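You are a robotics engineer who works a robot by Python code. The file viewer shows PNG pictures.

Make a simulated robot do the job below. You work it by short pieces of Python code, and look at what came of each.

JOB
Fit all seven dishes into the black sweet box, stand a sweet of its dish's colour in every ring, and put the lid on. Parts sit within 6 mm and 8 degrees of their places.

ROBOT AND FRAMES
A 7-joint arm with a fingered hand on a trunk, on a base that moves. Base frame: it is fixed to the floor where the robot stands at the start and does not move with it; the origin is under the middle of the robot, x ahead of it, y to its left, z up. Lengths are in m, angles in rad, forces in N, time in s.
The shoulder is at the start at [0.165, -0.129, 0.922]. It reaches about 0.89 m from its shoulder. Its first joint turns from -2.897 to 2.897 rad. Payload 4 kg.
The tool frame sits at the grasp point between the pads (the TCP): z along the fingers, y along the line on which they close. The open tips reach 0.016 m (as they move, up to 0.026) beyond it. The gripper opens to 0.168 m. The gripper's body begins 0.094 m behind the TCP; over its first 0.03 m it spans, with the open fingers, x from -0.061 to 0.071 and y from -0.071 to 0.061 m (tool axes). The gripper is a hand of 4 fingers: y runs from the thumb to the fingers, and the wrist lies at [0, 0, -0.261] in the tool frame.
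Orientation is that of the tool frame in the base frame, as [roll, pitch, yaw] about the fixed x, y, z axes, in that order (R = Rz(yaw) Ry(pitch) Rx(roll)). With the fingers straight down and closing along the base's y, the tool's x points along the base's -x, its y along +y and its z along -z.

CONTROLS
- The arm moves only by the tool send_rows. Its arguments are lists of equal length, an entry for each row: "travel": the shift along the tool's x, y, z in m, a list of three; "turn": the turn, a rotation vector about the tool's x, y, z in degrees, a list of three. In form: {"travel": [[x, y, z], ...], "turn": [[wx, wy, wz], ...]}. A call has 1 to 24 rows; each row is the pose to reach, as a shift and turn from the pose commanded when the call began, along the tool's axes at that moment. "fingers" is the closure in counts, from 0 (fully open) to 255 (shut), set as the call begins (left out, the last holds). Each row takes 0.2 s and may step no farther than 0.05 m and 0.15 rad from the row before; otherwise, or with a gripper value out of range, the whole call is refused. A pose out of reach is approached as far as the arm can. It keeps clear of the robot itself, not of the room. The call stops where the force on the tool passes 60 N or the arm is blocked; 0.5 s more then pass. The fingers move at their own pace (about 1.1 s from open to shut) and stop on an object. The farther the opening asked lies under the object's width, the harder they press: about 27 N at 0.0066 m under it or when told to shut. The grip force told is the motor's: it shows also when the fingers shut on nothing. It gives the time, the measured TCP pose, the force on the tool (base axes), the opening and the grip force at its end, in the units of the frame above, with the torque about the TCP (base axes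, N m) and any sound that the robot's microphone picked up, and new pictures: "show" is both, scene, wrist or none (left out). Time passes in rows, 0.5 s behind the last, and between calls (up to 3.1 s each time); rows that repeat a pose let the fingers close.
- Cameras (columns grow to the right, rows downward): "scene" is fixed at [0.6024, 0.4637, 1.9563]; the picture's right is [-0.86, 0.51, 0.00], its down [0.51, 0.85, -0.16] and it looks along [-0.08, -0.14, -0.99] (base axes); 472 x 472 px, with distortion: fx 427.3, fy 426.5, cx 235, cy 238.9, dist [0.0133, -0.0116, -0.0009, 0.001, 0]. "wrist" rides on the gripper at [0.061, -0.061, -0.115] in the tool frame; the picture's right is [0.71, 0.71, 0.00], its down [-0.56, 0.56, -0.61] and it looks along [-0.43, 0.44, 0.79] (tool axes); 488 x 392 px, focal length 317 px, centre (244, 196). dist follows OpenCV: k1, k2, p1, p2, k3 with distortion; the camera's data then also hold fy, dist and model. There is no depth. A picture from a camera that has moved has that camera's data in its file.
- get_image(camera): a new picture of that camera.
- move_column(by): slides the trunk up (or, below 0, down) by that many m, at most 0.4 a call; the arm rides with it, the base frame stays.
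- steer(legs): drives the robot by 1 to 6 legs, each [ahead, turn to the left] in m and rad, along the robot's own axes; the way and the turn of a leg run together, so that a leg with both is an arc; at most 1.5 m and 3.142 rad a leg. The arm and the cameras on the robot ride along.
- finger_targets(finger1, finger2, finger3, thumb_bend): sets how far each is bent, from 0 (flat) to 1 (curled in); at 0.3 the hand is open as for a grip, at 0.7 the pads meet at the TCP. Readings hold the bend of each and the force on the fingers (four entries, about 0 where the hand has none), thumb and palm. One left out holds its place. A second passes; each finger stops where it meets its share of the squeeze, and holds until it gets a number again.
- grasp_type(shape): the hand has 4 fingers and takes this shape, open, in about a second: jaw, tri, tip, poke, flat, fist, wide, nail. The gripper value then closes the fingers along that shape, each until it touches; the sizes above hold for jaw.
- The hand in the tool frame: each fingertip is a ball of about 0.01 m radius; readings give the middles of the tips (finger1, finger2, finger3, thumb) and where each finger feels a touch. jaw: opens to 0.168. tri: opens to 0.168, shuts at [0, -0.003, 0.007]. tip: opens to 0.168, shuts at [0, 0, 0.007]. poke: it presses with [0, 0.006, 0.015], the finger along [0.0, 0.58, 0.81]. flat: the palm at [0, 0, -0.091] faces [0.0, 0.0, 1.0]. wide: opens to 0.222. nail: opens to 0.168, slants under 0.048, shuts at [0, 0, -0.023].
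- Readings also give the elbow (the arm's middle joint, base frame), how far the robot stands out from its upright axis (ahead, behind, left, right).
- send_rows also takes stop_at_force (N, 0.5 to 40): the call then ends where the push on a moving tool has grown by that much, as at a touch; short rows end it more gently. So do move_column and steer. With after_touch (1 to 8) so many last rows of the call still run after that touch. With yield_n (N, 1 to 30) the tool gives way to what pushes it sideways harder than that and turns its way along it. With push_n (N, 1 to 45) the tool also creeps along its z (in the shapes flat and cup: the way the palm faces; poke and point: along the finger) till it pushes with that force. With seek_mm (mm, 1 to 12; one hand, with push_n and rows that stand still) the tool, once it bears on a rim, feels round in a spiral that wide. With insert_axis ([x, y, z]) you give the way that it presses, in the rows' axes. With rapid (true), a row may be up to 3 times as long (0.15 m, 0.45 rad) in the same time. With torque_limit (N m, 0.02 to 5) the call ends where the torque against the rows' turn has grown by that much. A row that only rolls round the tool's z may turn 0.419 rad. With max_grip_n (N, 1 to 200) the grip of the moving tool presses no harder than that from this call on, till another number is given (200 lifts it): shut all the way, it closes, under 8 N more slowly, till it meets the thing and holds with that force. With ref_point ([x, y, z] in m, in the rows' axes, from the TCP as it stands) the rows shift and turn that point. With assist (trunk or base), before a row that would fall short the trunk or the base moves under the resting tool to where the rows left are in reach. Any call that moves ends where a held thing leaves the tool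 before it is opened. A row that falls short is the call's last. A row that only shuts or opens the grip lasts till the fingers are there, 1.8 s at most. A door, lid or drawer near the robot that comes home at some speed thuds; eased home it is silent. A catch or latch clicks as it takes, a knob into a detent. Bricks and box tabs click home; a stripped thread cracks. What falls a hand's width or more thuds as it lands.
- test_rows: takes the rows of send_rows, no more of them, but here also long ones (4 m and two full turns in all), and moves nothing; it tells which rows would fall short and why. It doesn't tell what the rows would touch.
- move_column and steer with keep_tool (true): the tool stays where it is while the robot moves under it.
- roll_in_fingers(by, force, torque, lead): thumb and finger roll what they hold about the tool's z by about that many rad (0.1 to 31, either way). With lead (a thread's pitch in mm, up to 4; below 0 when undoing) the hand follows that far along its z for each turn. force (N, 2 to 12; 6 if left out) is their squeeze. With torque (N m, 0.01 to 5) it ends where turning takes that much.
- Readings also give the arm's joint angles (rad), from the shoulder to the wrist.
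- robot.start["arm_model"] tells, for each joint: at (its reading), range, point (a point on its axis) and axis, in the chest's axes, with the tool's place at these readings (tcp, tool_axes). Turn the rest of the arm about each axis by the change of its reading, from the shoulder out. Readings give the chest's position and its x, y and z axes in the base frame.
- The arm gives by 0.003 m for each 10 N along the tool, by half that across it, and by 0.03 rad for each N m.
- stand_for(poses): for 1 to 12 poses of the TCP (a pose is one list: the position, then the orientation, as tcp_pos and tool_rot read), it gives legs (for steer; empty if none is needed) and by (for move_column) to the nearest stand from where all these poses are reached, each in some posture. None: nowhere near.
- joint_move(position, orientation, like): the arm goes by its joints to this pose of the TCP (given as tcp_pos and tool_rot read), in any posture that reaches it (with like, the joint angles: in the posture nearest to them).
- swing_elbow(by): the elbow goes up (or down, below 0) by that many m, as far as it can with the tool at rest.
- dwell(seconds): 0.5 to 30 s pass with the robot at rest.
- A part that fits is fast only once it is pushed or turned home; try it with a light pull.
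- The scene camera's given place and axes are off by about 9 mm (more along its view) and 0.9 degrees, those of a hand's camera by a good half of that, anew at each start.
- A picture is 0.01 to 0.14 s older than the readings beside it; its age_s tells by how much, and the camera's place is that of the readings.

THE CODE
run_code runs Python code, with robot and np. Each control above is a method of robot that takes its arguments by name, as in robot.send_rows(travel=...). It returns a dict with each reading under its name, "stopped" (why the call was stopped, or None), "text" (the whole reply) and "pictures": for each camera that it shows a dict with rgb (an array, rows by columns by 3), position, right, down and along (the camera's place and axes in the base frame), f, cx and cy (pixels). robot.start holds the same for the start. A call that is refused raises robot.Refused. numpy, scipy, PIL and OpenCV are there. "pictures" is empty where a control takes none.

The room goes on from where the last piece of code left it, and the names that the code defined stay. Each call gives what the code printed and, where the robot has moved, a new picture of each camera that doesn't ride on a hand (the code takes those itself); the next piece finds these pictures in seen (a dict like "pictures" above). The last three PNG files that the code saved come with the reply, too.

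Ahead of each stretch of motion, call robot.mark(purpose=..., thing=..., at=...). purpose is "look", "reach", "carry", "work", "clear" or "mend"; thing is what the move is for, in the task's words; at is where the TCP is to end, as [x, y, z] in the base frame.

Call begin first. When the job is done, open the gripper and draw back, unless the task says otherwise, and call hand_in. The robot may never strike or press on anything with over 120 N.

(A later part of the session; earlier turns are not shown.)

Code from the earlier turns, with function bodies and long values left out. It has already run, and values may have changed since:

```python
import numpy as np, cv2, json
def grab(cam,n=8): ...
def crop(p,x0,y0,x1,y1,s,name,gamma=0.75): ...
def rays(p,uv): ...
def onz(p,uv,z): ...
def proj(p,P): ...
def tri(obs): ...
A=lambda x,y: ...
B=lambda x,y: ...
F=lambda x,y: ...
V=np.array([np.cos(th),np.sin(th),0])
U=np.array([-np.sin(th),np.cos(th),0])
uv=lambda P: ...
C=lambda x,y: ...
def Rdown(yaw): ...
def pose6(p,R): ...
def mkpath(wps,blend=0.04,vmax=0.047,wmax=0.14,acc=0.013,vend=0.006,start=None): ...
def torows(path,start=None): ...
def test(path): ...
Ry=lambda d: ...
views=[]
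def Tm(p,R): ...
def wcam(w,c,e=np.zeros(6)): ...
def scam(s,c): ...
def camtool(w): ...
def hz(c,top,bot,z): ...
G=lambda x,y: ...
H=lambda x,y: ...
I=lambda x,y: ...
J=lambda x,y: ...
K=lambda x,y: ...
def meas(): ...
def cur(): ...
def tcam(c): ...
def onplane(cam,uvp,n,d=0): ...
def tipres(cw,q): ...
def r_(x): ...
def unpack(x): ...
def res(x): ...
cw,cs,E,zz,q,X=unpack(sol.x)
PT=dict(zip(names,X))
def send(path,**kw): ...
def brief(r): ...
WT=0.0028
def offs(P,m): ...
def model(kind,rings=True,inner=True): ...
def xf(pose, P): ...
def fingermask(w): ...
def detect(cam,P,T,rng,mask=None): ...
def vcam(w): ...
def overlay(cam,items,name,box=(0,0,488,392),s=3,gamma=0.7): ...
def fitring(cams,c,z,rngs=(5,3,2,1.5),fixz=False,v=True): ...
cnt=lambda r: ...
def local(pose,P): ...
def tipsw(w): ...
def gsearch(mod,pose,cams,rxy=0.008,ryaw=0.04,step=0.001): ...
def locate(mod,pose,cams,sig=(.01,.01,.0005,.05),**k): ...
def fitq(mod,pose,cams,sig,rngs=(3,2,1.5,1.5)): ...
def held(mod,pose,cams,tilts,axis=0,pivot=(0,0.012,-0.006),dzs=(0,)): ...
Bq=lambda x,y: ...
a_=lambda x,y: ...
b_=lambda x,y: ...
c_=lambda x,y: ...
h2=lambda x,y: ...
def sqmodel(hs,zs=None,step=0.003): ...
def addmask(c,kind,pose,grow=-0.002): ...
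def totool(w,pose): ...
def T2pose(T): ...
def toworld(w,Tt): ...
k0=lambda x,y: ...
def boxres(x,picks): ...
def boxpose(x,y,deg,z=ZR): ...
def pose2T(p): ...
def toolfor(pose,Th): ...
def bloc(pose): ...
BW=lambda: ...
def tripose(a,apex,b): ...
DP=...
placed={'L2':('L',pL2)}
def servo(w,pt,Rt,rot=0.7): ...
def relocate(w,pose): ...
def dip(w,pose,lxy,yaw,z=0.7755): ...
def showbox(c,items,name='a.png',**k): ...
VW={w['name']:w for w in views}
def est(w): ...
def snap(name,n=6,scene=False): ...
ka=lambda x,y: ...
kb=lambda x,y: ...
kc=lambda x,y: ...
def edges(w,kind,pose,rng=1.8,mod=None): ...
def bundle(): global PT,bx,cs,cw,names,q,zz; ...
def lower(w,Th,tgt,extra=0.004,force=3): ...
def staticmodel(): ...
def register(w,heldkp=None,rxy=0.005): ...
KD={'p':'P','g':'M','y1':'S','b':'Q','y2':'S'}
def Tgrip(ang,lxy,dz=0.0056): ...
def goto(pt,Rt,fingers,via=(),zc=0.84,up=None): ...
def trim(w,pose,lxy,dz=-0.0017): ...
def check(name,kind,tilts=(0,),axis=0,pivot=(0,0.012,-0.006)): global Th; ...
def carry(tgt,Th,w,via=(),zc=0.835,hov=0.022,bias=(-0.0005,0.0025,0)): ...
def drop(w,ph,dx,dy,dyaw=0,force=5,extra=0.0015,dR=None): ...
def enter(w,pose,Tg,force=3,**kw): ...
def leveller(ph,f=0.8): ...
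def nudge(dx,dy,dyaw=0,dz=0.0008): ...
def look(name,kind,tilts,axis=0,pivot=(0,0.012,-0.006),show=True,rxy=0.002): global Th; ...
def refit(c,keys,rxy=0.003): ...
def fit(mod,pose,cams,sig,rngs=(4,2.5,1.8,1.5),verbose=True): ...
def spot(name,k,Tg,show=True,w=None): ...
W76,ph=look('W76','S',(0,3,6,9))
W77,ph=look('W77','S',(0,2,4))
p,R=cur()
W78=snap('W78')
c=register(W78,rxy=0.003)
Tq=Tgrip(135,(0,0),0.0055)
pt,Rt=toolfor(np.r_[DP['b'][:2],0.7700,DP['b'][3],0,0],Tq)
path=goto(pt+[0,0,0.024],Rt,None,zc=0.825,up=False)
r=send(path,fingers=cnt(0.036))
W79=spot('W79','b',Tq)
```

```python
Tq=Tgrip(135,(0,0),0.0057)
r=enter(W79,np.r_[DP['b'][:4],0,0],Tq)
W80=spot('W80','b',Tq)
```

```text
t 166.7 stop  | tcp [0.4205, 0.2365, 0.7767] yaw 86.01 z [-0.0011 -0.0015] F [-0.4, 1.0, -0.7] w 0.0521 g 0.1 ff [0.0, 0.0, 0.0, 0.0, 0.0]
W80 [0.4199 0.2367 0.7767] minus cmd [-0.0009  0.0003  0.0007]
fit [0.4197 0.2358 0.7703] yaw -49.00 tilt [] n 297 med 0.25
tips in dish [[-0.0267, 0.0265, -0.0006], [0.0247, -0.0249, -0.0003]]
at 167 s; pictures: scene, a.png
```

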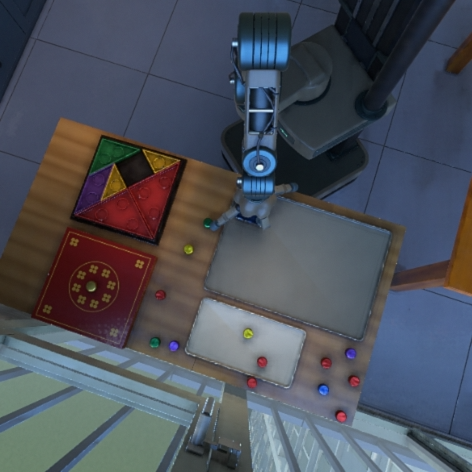

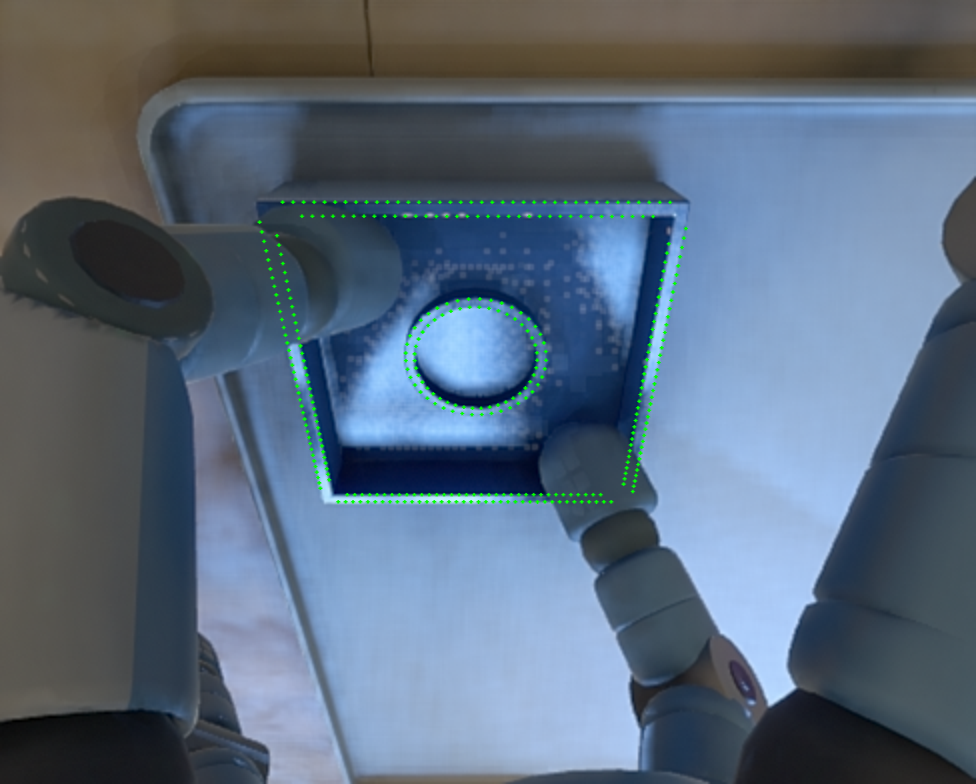

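```python
d=trim(W80,DP['b'],(0,0),dz=-0.001); print(d)
p,R=cur()
r=send([(p+d,R)]*5,fingers=cnt(0.0435))
print(r['fingertips'])
Th=totool(W80,np.r_[DP['b'][:4],0,0])
W81,ph=check('W81','Q',(0,),pivot=(0,0,-0.003))
```

```text
[ 0.     -0.0013 -0.0005]
t 168.2 stop  | tcp [0.4195, 0.235, 0.7762] yaw 86.01 z [0.001  0.0005] F [-0.3, -0.8, -0.2] w 0.0657 g 0.1 ff [0.0, 5.8, 0.0, 0.1, 5.8]
   mean force [0.2, -0.1, -0.24]
   touch [None, [0.0002, 0.0476, 0.0094], None, [-0.0002, -0.0505, 0.0087]]
[[0.1248, -0.0002, -0.0128], [-0.0002, 0.0402, 0.0061], [-0.1238, -0.0005, -0.0133], [-0.0001, -0.042, 0.0062]]
W81 [0.4186 0.235  0.7761] minus cmd [-0.0022 -0.0001  0.0007]
held [0.4182 0.2339 0.7701] yaw -49.03 tilt [0.14 0.08] scores [208]
tips in dish [[-0.0288, 0.0296, -0.0002], [0.0293, -0.0286, -0.0]]
at 168 s; pictures: scene, a.png
```

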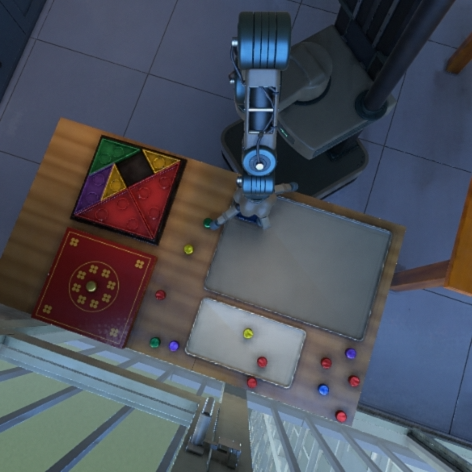

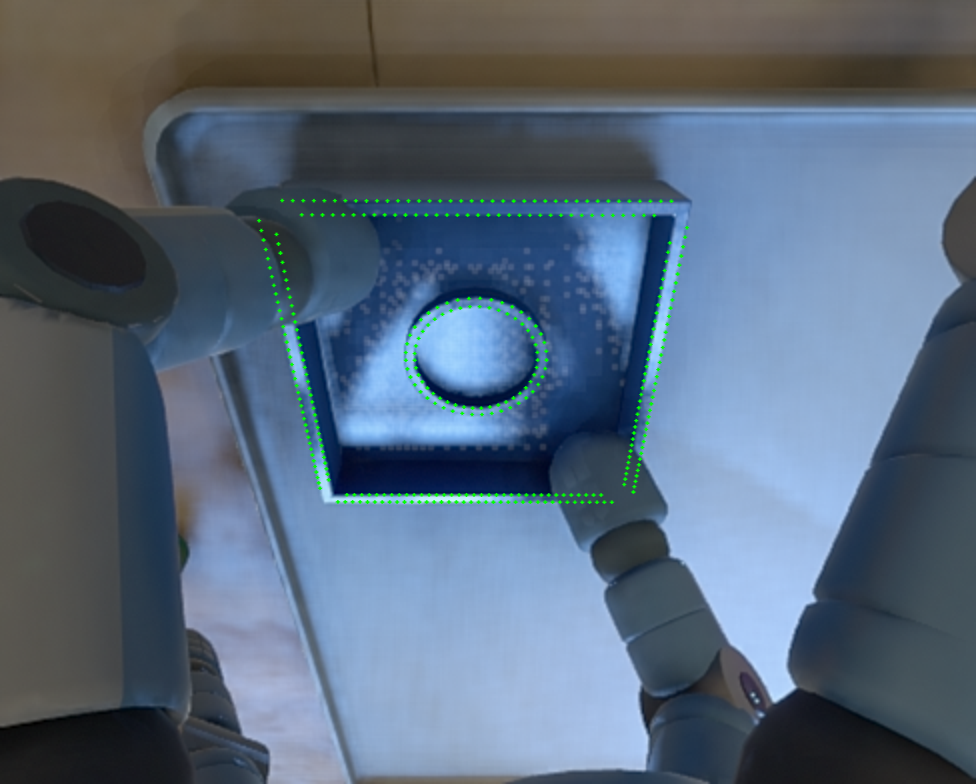

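```python
tgt=np.r_[boxpose(0.0,-0.0602,45),0,0]
for a in (45,135,-45,-135):
    pt,Rt=toolfor(np.r_[boxpose(0.0,-0.0602,a),0,0],Th); print(a,pt,np.degrees(np.arctan2(Rt[1,1],Rt[0,1])))
pt,Rt=toolfor(tgt,Th)
robot.mark(purpose='carry',thing='blue dish',at=pt.tolist())
p,R=cur()
r=send([(p+[0,0,d],R) for d in (0.002,0.006,0.012,0.018)])
W82,ph=check('W82','Q',(-3,0,3),pivot=(0,0,-0.003))
```

```text
45 [ 0.6544 -0.0372  0.784 ] 132.49383815068904
135 [ 0.6538 -0.0388  0.784 ] -137.50616184931096
-45 [ 0.656  -0.0378  0.784 ] 42.493838150689065
-135 [ 0.6554 -0.0394  0.784 ] -47.506161849310935
t 169.5 stop  | tcp [0.4204, 0.2342, 0.7928] yaw 86.01 z [0.001  0.0005] F [-0.1, 0.2, -1.1] w 0.0647 g 0.2 ff [0.1, 10.6, 0.1, 0.1, 10.7]
   touch [None, [0.0006, 0.0488, 0.0092], None, [-0.0002, -0.0494, 0.0083]]
W82 [0.42   0.2345 0.7927] minus cmd [-0.0007 -0.0005 -0.0007]
held [0.4196 0.2338 0.7863] yaw -49.01 tilt [ 0.18 -0.1 ] scores [224, 162, 154]
tips in dish [[-0.0285, 0.0294, 0.0002], [0.029, -0.028, 0.0005]]
at 169 s; pictures: scene, a.png
```

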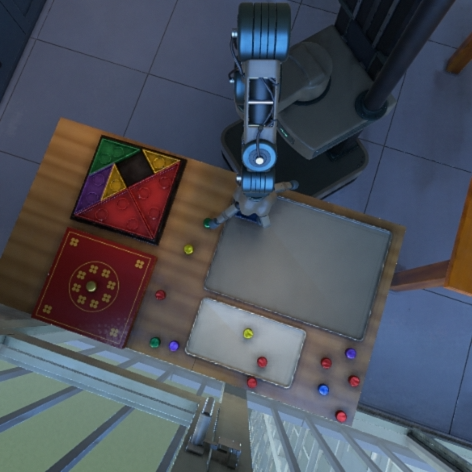

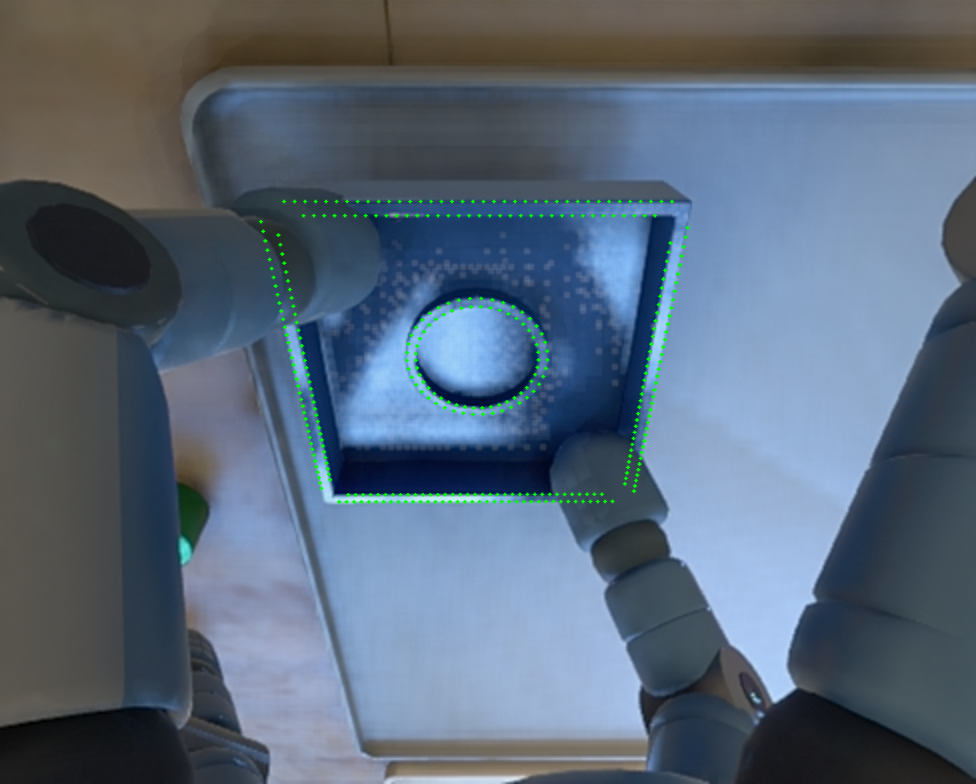

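```python
tgt=np.r_[boxpose(0.0,-0.060,45),0,0]
r=carry(tgt,Th,W82,zc=0.822,bias=(0,-0.001,0))
W83,ph=look('W83','Q',(-2,0,2),pivot=(0,0,-0.003))
```

```text
14 every row is in reach
fingertips at the last pose, as now bent (base frame): [[0.563, -0.122, 0.821]
t 172.8 stop  | tcp [0.6565, -0.039, 0.808] yaw 132.43 z [-0.0006 -0.0068] F [-0.5, 0.1, 0.0] w 0.0656 g 0.0 ff [0.0, 26.7, 0.1, 0.0, 26.3]
   touch [None, [0.0004, 0.0472, 0.0102], None, [0.0005, -0.0503, 0.0102]]
W83 [ 0.656  -0.0394  0.8082] minus cmd [ 0.0004 -0.0016  0.0011]
held [ 0.6564 -0.0405  0.8022] yaw -2.30 tilt [-0.22 -0.54] scores [215, 181, 170]
register [ 1.   2.1  0.6  0.6 -0.8 -1.7] 1181
in box [  1.8 -58.4  27.5  45.2  -0.2  -0.6] corners [[2.0, -117.2, 27.2], [60.7, -58.2, 28.1], [1.6, 0.5, 27.8], [-57.1, -58.5, 27.0]]
at 173 s; pictures: scene, a.png
```

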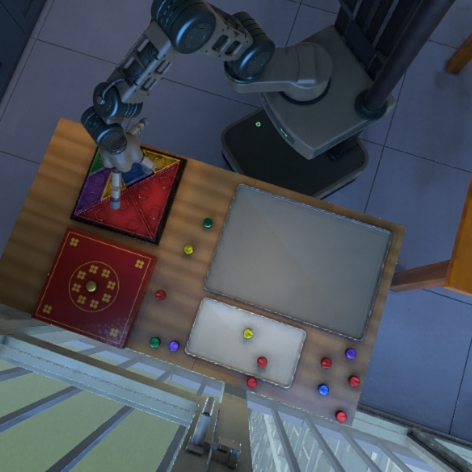

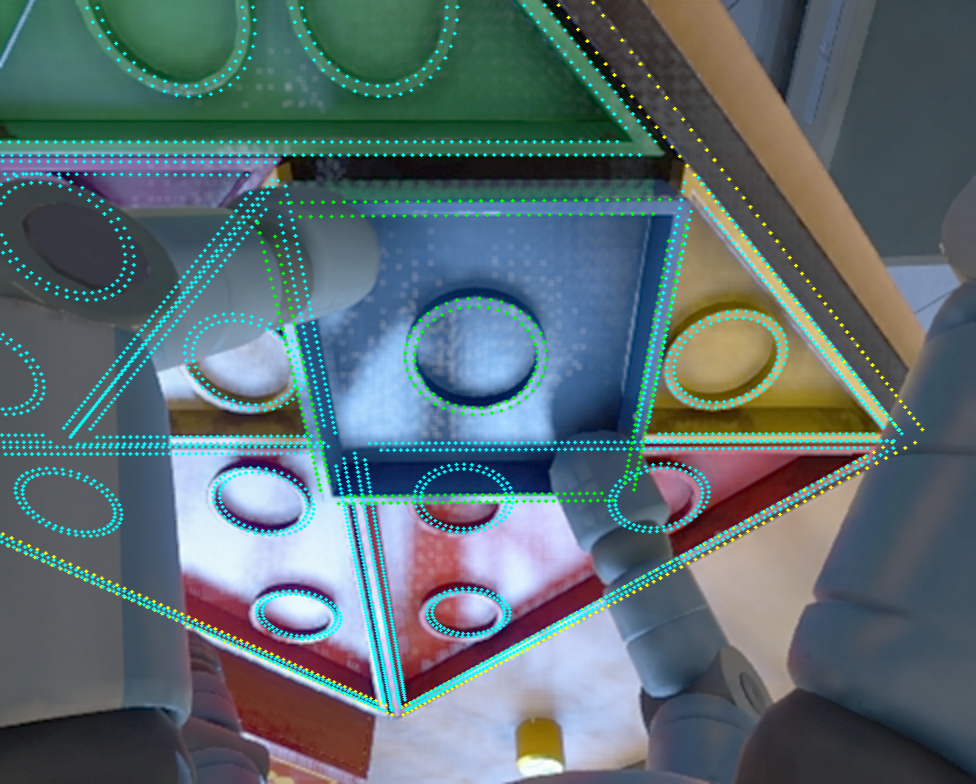

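```python
r=drop(W83,ph,-0.0013,-0.0011,-0.1,force=5,extra=0.001)
W84,ph=look('W84','Q',(-2,0,2),pivot=(0,0,-0.003))
```

```text
t 175.0 stop  | tcp [0.6537, -0.0369, 0.7837] yaw 132.26 z [-0.0026 -0.0016] F [0.2, -0.6, 4.3] w 0.0657 g 0.1 ff [0.1, 36.9, 0.0, 0.0, 34.3]
   touch [None, [0.0002, 0.0482, 0.0095], None, [0.0005, -0.0503, 0.0094]]
W84 [ 0.6529 -0.0379  0.784 ] minus cmd [-0.001  -0.0004  0.0025]
held [ 0.6534 -0.0421  0.7782] yaw -2.60 tilt [-0.26  0.34] scores [208, 208, 188]
register [ 0.5  3.  -0.1  0.2  0.6  2.5] 1047
in box [ -0.  -61.4   2.7  45.1  -0.3   0.4] corners [[0.1, -120.3, 3.2], [58.8, -61.3, 2.6], [-0.1, -2.5, 2.3], [-58.9, -61.5, 2.8]]
at 175 s; pictures: scene, a.png
```

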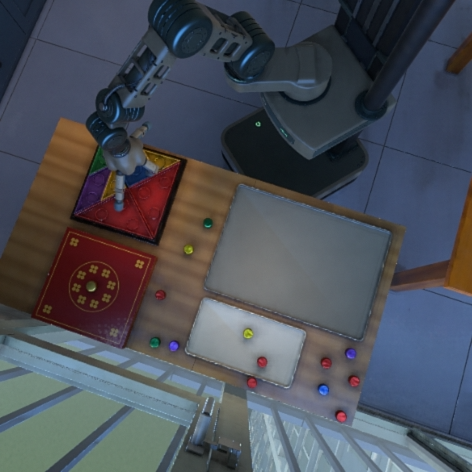

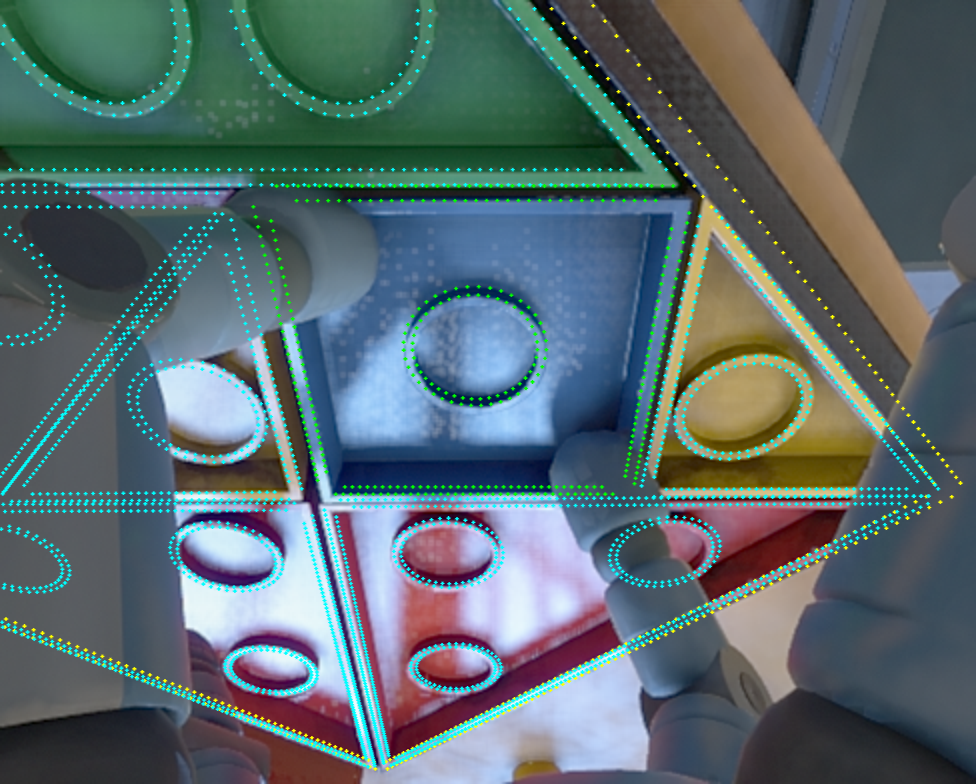

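```python
p,R=cur()
robot.mark(purpose='clear',thing='blue dish',at=(p+[0,0,0.03]).tolist())
r=send([(p+[0,0,0.0012],R)]+[(p+[0,0,0.002],R)]*3,fingers=cnt(0.032))
print(r['fingertips'])
```

```text
t 176.1 stop stopped in row 4: the held thing left the tool; the commanded pose is now the measured one | tcp [0.6539, -0.0372, 0.7836] yaw 132.32 z [-0.0006 -0.0068] F [-0.6, 0.0, -0.9] w 0.0359 g 26.7 ff [0.1, 0.0, 0.0, 0.0, 0.0]
   mean force [-0.17, -0.08, 0.75]
[[0.1177, -0.0006, -0.007], [0.0002, 0.0108, -0.001], [-0.1187, 0.0004, -0.0078], [0.0003, -0.0167, 0.0015]]
at 176 s; pictures: scene
```

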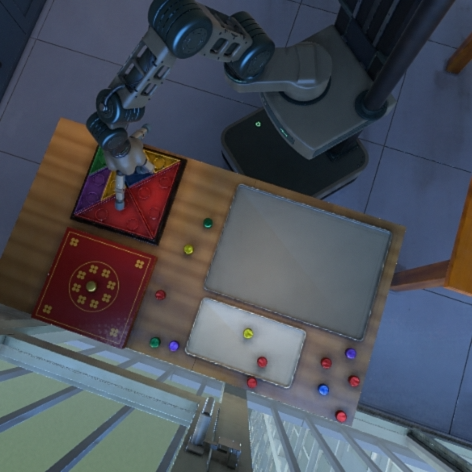

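```python
W85=snap('W85'); c=vcam(W85); showbox(c,[],'a.png',s=2)
print(r['text'][:1500])
```

```text
W85 [ 0.6533 -0.0388  0.784 ] minus cmd [-0.0006 -0.0016  0.0004]
clock: 176.1
tcp_pos: [0.6539, -0.0372, 0.7836]
tool_rot: [-3.137, -0.005, -2.403]
force: [-0.6, 0.0, -0.9]
mean force: [-0.17, -0.08, 0.75]
moment: [-0.02, 0.01, -0.01]
gripper_width: 0.0359
gripper_force: 26.7
shape: tip
bend: [0.1, 0.71, 0.09, 0.63]
finger forces: [0.1, 0.0, 0.0, 0.0, 0.0, 0.0]
fingertips: [[0.1177, -0.0006, -0.007], [0.0002, 0.0108, -0.001], [-0.1187, 0.0004, -0.0078], [0.0003, -0.0167, 0.0015]]
joint angles: [0.506, -0.621, 0.503, 1.822, 0.009, 0.819, -2.201]
elbow: [0.4227, -0.0576, 1.2138]
joints allow a turn about the tool's z of: [5.585, -0.873]
trunk travel left (down, up): [-0.486, 0.104]
robot x, y, heading: [0.0585, -0.001, -0.004]
stands out: [0.698, 0.255, 0.267, 0.267]
chest position: [0.0601, -0.0009, 1.0022]
chest axes: [[1.0, -0.0001, -0.0001], [0.0001, 1.0, 0.0], [0.0001, 0.0, 1.0]]
stopped in row 4: the held thing left the tool; the commanded pose is now the measured one
at 177 s; pictures: a.png
```

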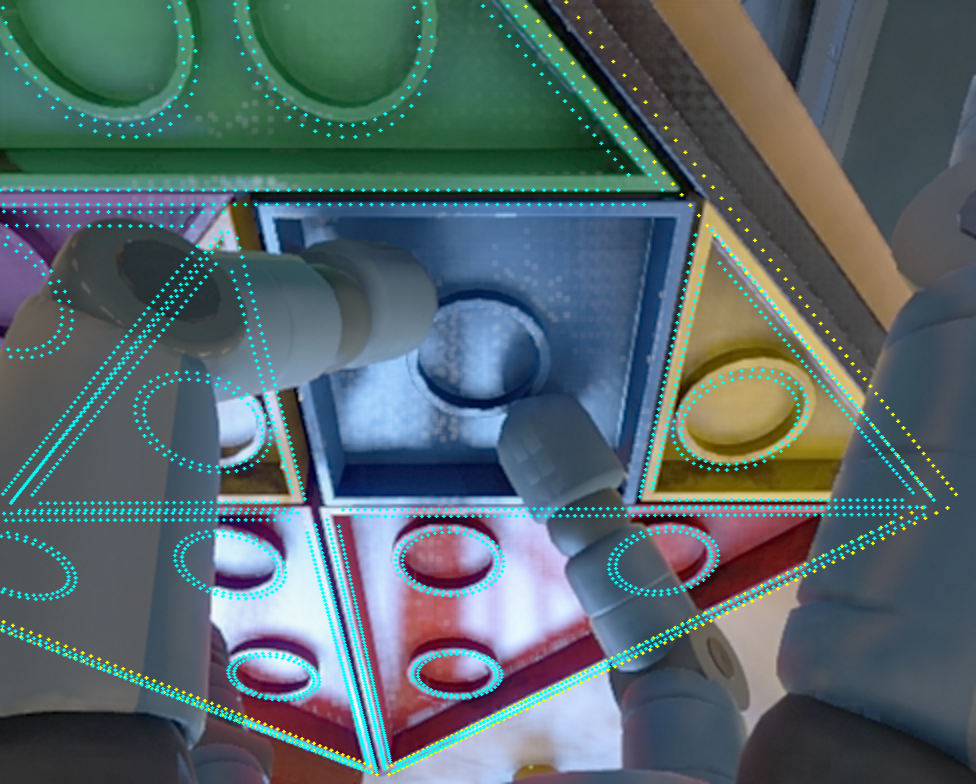

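```python
S=scam(grab('scene',12),cs)
crop(S,236,330,472,472,5,'a.png',gamma=0.6)
crop(S,0,280,260,472,5,'b.png',gamma=0.6)
print(S['position'],uv(S['position']))
for k in PT:
    if k[0] in 'st' or k=='knob': print(k,uv(PT[k]).round(3))
```

```text
[0.6085 0.4576 1.959 ] [-0.054  0.759]
knob [-0.443  0.822]
sb [0.232 0.884]
sg1 [-0.208  0.551]
sg2 [-0.237  0.91 ]
sp1 [-0.184  0.903]
sp2 [0.275 0.771]
sr1 [-0.266  0.785]
sr3 [0.046 0.927]
sr4 [0.22  0.816]
sr5 [0.302 0.837]
sr6 [0.295 0.933]
sy1 [-0.235  0.641]
tr2 [0.055 0.866]
ty2 [-0.003  0.809]
at 177 s; pictures: a.png, b.png
```

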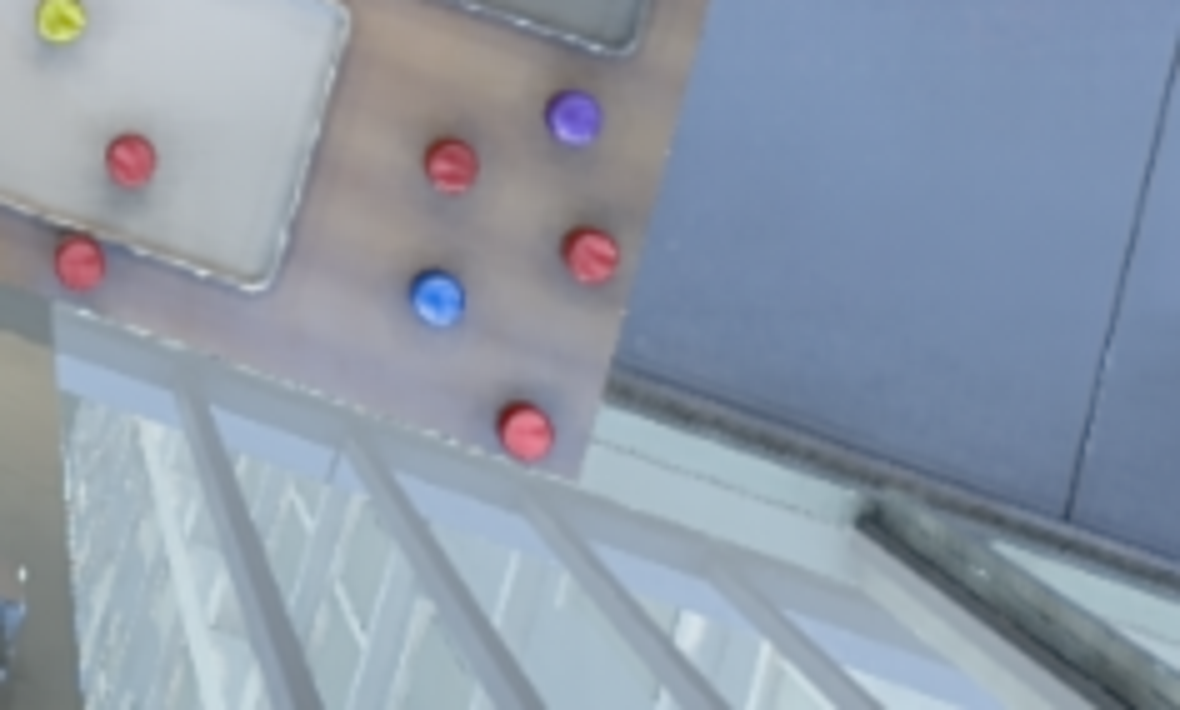

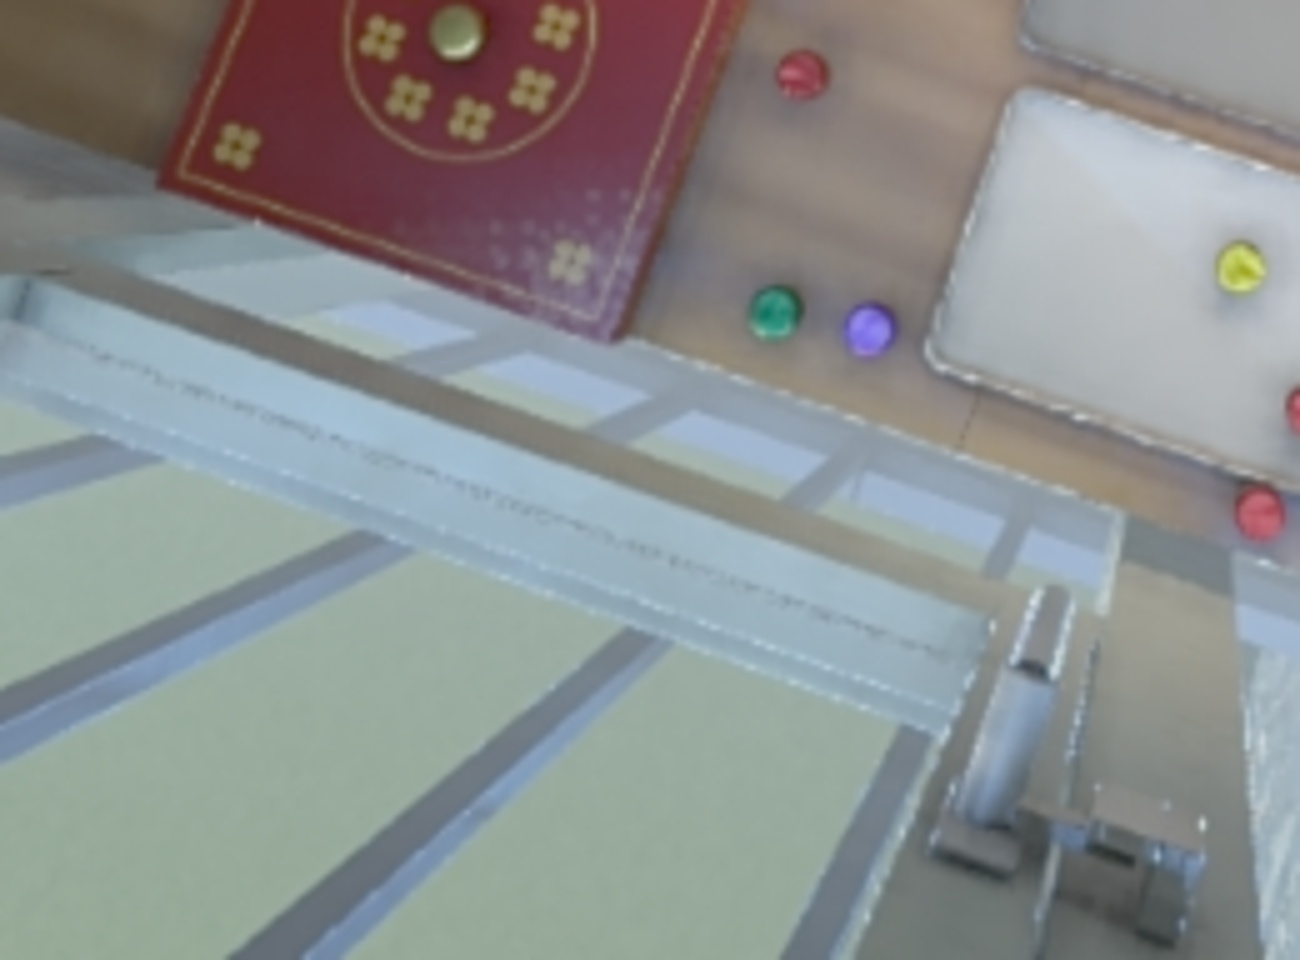

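```python
A=lambda x,y:(236+x/5,330+y/5); B=lambda x,y:(x/5,280+y/5)
for nm,q in dict(floor1=A(620,362),floor2=A(1175,562),thr1=A(605,405),thr2=A(1175,598),jamb=A(860,520),farL=B(630,338),farR=A(578,480),lidFL=B(157,187),lidFR=B(620,343)).items():
    print(nm,[uv(onz(S,q,z)).round(3).tolist() for z in (0,0.05,0.749,0.784)])
def onv(q,v):
    d=rays(S,q)[0]; t=(v-S['position'][:2]@V[:2])/(d[:2]@V[:2]); P=S['position']+t*d; return np.r_[uv(P)[0],P[2]].round(3).tolist()
for nm,q in dict(railtop=B(500,440),railbot=B(510,410),sash=B(1110,610),hTop=B(1000,830),hBot=B(1050,590),hBot2=B(1030,670),lock=B(1150,820),stileBot=B(1120,515)).items():
    print(nm,[(v,onv(q,v)) for v in (0.92,0.95,0.98,1.0,1.03,1.06)])
```

```text
floor1 [[0.582, 0.965], [0.566, 0.96], [0.339, 0.886], [0.328, 0.883]]
floor2 [[1.075, 0.972], [1.047, 0.967], [0.644, 0.891], [0.624, 0.887]]
thr1 [[0.579, 1.003], [0.563, 0.997], [0.337, 0.91], [0.326, 0.906]]
thr2 [[1.082, 1.0], [1.053, 0.994], [0.648, 0.908], [0.628, 0.904]]
jamb [[0.812, 1.024], [0.79, 1.018], [0.481, 0.923], [0.466, 0.918]]
farL [[-0.468, 1.07], [-0.458, 1.062], [-0.31, 0.951], [-0.303, 0.946]]
farR [[0.574, 1.07], [0.558, 1.062], [0.334, 0.951], [0.323, 0.946]]
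lidFL [[-0.921, 1.081], [-0.898, 1.073], [-0.589, 0.958], [-0.574, 0.952]]
lidFR [[-0.475, 1.077], [-0.465, 1.069], [-0.314, 0.956], [-0.307, 0.95]]
railtop [(0.92, [-0.238, 1.227]), (0.95, [-0.272, 1.09]), (0.98, [-0.307, 0.953]), (1.0, [-0.33, 0.862]), (1.03, [-0.364, 0.725]), (1.06, [-0.399, 0.588])]
railbot [(0.92, [-0.251, 1.178]), (0.95, [-0.287, 1.032]), (0.98, [-0.324, 0.886]), (1.0, [-0.349, 0.789]), (1.03, [-0.385, 0.643]), (1.06, [-0.422, 0.497])]
sash [(0.92, [-0.027, 1.162]), (0.95, [-0.022, 1.013]), (0.98, [-0.017, 0.864]), (1.0, [-0.014, 0.765]), (1.03, [-0.009, 0.616]), (1.06, [-0.004, 0.467])]
hTop [(0.92, [-0.045, 1.431]), (0.95, [-0.043, 1.332]), (0.98, [-0.041, 1.233]), (1.0, [-0.04, 1.167]), (1.03, [-0.039, 1.069]), (1.06, [-0.037, 0.97])]
hBot [(0.92, [-0.05, 1.164]), (0.95, [-0.049, 1.015]), (0.98, [-0.048, 0.866]), (1.0, [-0.047, 0.767]), (1.03, [-0.047, 0.619]), (1.06, [-0.046, 0.47])]
hBot2 [(0.92, [-0.048, 1.281]), (0.95, [-0.047, 1.154]), (0.98, [-0.046, 1.027]), (1.0, [-0.046, 0.943]), (1.03, [-0.045, 0.816]), (1.06, [-0.044, 0.689])]
lock [(0.92, [-0.009, 1.384]), (0.95, [-0.0, 1.276]), (0.98, [0.008, 1.169]), (1.0, [0.014, 1.097]), (1.03, [0.022, 0.99]), (1.06, [0.03, 0.882])]
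stileBot [(0.92, [-0.029, 0.965]), (0.95, [-0.025, 0.779]), (0.98, [-0.02, 0.593]), (1.0, [-0.017, 0.469]), (1.03, [-0.012, 0.284]), (1.06, [-0.008, 0.098])]
at 177 s; pictures: none, as the robot has not moved
```

```python
UV=lambda u,v,z:np.r_[U[:2]*u+V[:2]*v,z]
line=np.array([UV(u,0.98,0.76) for u in np.arange(-0.7,0.5,0.02)])
for w in views:
    c=wcam(w,cw); q=proj(c,line); ok=(q[:,0]>0)&(q[:,0]<488)&(q[:,1]>0)&(q[:,1]<392)&((line-c['position'])@c['along']>0.03)
    if ok.sum()>3: print(w['name'],ok.sum(),uv(c['position']).round(2),c['position'][2].round(2),q[ok].mean(0).round())
```

```text
W0 55 [-0.31  0.2 ] 1.15 [279. 350.]
W1 46 [-0.08  0.38] 1.06 [243. 348.]
W2 33 [0.16 0.56] 0.98 [245. 338.]
W3 28 [0.16 0.59] 0.92 [248. 378.]
W4 28 [0.16 0.59] 0.91 [248. 388.]
W8 28 [0.16 0.59] 0.92 [246. 377.]
W9 28 [0.16 0.59] 0.92 [246. 377.]
W10 10 [0.09 0.65] 0.91 [100. 362.]
W11 5 [0.1  0.65] 0.89 [ 63. 375.]
W12 4 [0.1  0.65] 0.89 [ 55. 377.]
W13 4 [0.1  0.65] 0.89 [ 55. 378.]
W14 5 [0.1  0.64] 0.89 [ 66. 378.]
W15 8 [0.1  0.64] 0.9 [ 78. 369.]
W16 6 [-0.48  0.46] 0.95 [ 40. 381.]
W17 9 [-0.52  0.5 ] 0.95 [ 62. 373.]
W18 8 [-0.52  0.57] 0.91 [ 77. 373.]
W19 4 [-0.52  0.57] 0.89 [ 37. 380.]
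W20 14 [-0.48  0.5 ] 0.97 [ 97. 363.]
W31 13 [-0.3   0.42] 0.98 [393. 373.]
W54 4 [-0.31  0.49] 0.98 [466. 366.]
at 177 s; pictures: none, as the robot has not moved
```

```python
def ln(a,b,n=60): return np.linspace(a,b,n)
for nm,f in (('W0','a.png'),('W1','b.png'),('W2','c.png')):
    c=wcam(VW[nm],cw)
    overlay(c,[(ln(UV(-0.72,0.951,0.749),UV(0.335,0.951,0.749)),(0,255,0))],f,box=(0,240,488,392),s=3,gamma=0.6)
```

```text
at 177 s; pictures: a.png, b.png, c.png
```

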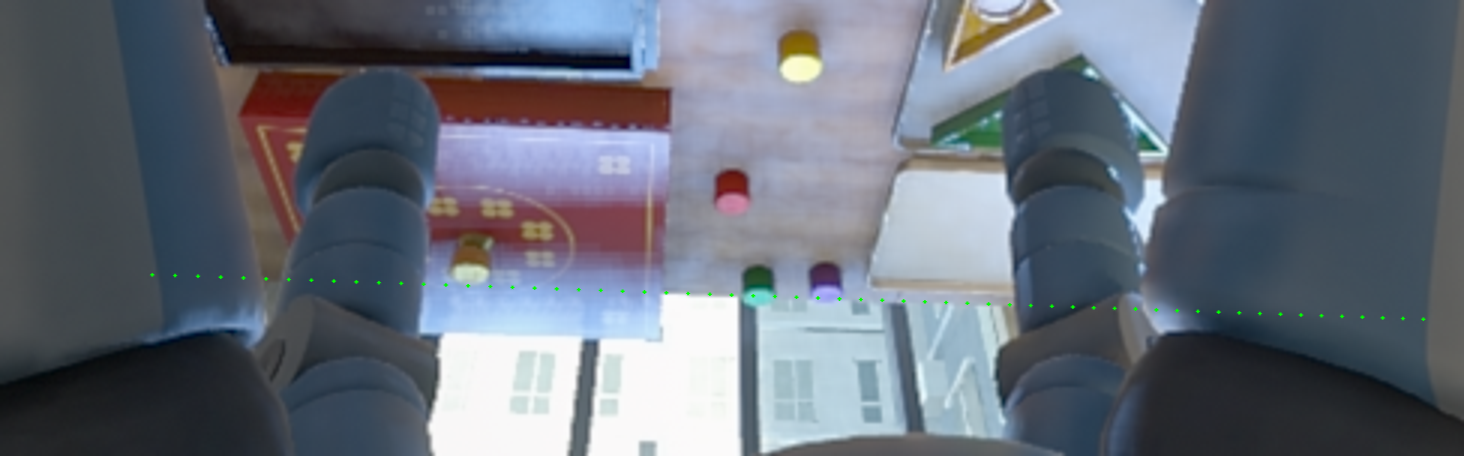

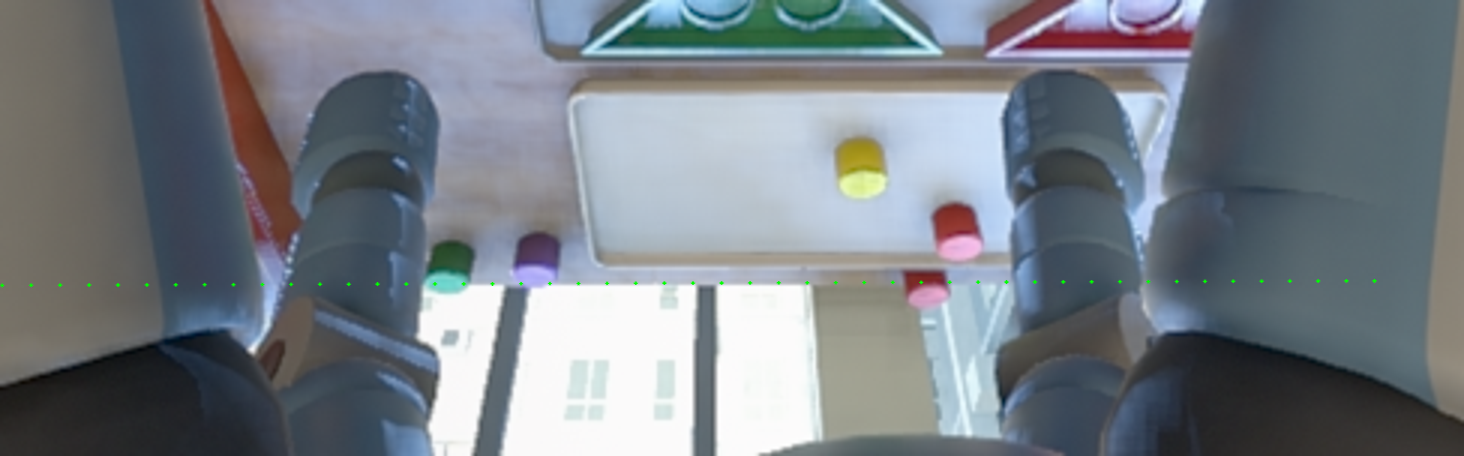

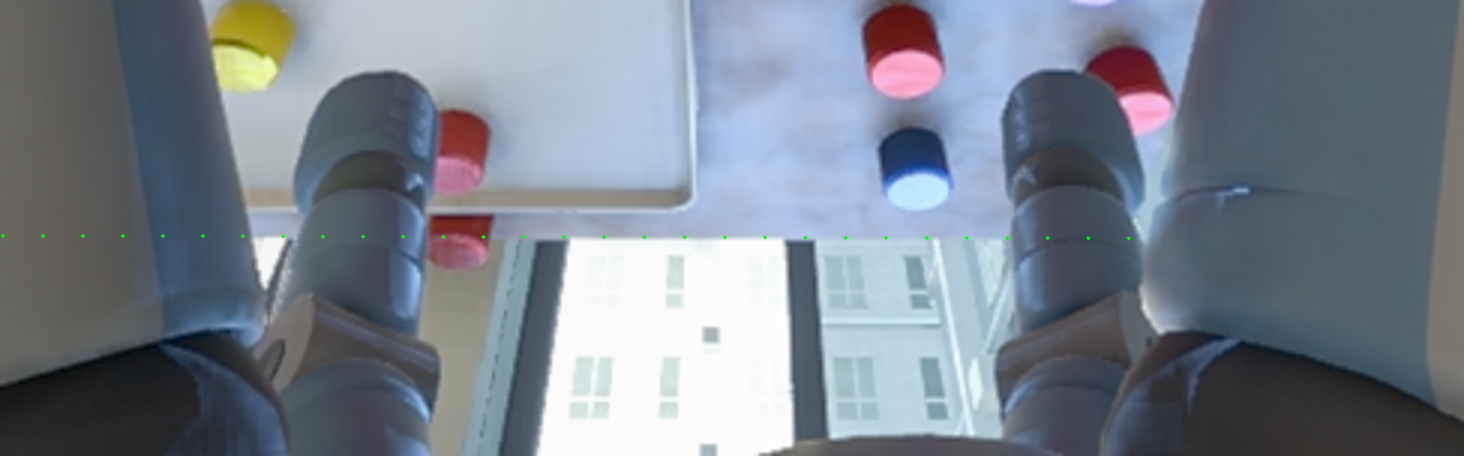

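```python
C=lambda x,y:(x/3,240+y/3)
def topview(obs):
    A_=np.zeros((2,2));b=np.zeros(2)
    for c,q in obs:
        d=rays(c,q)[0][:2]; d/=np.linalg.norm(d); M=np.eye(2)-np.outer(d,d); A_+=M; b+=M@c['position'][:2]
    X=np.linalg.solve(A_,b); return uv(np.r_[X,0]).round(3)
c1,c2,c0=[wcam(VW[n],cw) for n in ('W1','W2','W0')]
print('stile right',topview([(c1,C(930,340)),(c2,C(490,320))]),topview([(c1,C(930,340)),(S,B(1250,760))]),topview([(c2,C(490,320)),(S,B(1250,760))]))
print('stile left',topview([(c1,C(817,340)),(S,B(1110,580))]),topview([(c1,C(817,340)),(S,B(900,830))]))
print('bar',topview([(c1,C(705,350)),(c0,C(910,370))]),topview([(c1,C(502,360)),(c0,C(748,370))]))
# hand outline from wrist picture W79 (r=.036): intersect with tool plane x=0
cam=tcam(cw)
def onx(q):
    d=rays(cam,q)[0]; t=-cam['position'][0]/d[0]; return (cam['position']+t*d).round(4)
for nm,q in dict(tipF2=(595/2,465/2),j2=(620/2,540/2),j3=(700/2,660/2),).items(): print(nm,onx(q))
print(robot.start['text'][:3000])
```

```text
stile right [0.053 0.974] [0.06  1.004] [0.051 0.984]
stile left [-0.011  1.035] [-0.047  0.671]
bar [-0.088  1.056] [-0.232  1.07 ]
tipF2 [0.     0.0436 0.0101]
j2 [ 0.      0.0483 -0.0122]
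j3 [ 0.      0.0728 -0.0331]
clock: 0.0
tcp_pos: [0.415, -0.0437, 1.0418]
tool_rot: [-3.14, 0.001, -3.141]
force: [-0.2, 0.2, -0.2]
moment: [-0.04, -0.01, -0.06]
gripper_width: 0.1682
gripper_force: 0.1
shape: jaw
bend: [0.3, 0.3, 0.3, 0.3]
finger forces: [0.0, 0.0, 0.0, 0.0, 0.1, 0.0]
fingertips: [[0.0931, -0.0006, 0.0073], [0.0004, 0.0936, 0.007], [-0.0932, 0.0, 0.0075], [-0.0002, -0.0924, 0.0068]]
joint angles: [0.887, -1.023, -0.166, 1.737, -0.731, 1.569, -0.703]
elbow: [0.1582, -0.1296, 1.2687]
trunk travel left (down, up): [-0.486, 0.104]
robot x, y, heading: [-0.0022, -0.0013, -0.002]
stands out: [0.52, 0.255, 0.267, 0.267]
chest position: [-0.0004, -0.0005, 1.0025]
chest axes: [[1.0, 0.0, 0.0], [0.0, 1.0, 0.0], [0.0, 0.0, 1.0]]
at 177 s; pictures: none, as the robot has not moved
```

```python
cam=tcam(cw)
def onxp(q,x):
    d=rays(cam,q)[0]; t=(x-cam['position'][0])/d[0]; return (cam['position']+t*d).round(4)
for nm,q in dict(W78=(192,280),W76=(152,268),W79=(127,258),W81=(87,245),W85=(172,278)).items():
    print(nm,VW[nm]['tips'][3],[onxp((q[0]/2,q[1]/2),x).tolist() for x in (0.01,0.013)])
def sil(c,r,n=40):
    a=c-cam['position']; a/=np.linalg.norm(a); e1=np.cross(a,[0,0,1.]); e1/=np.linalg.norm(e1); e2=np.cross(a,e1); t=np.linspace(0,2*np.pi,n)
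    return c+r*(np.outer(np.cos(t),e1)+np.outer(np.sin(t),e2))
w=VW['W78']; c=dict(cam); c['rgb']=w['rgb']
overlay(c,[(sil(w['tips'][i],0.01),(0,255,0)) for i in (1,3)],'a.png',box=(0,80,420,392),s=3,gamma=0.55)
w=VW['W0']; c=dict(cam); c['rgb']=w['rgb']
overlay(c,[(sil(w['tips'][i],0.01),(0,255,0)) for i in range(4)],'b.png',s=2,gamma=0.55)
```

```text
W78 [ 0.0001 -0.0252  0.0073] [[0.01, -0.0601, -0.0389], [0.013, -0.0602, -0.043]]
W76 [ 0.0003 -0.0308  0.0072] [[0.01, -0.0644, -0.0416], [0.013, -0.0642, -0.0455]]
W79 [ 0.0002 -0.0359  0.0068] [[0.01, -0.067, -0.0427], [0.013, -0.0666, -0.0466]]
W81 [-0.0001 -0.042   0.0062] [[0.01, -0.0707, -0.0449], [0.013, -0.0701, -0.0486]]
W85 [ 0.0003 -0.0167  0.0015] [[0.01, -0.062, -0.041], [0.013, -0.0619, -0.0449]]
at 177 s; pictures: a.png, b.png
```

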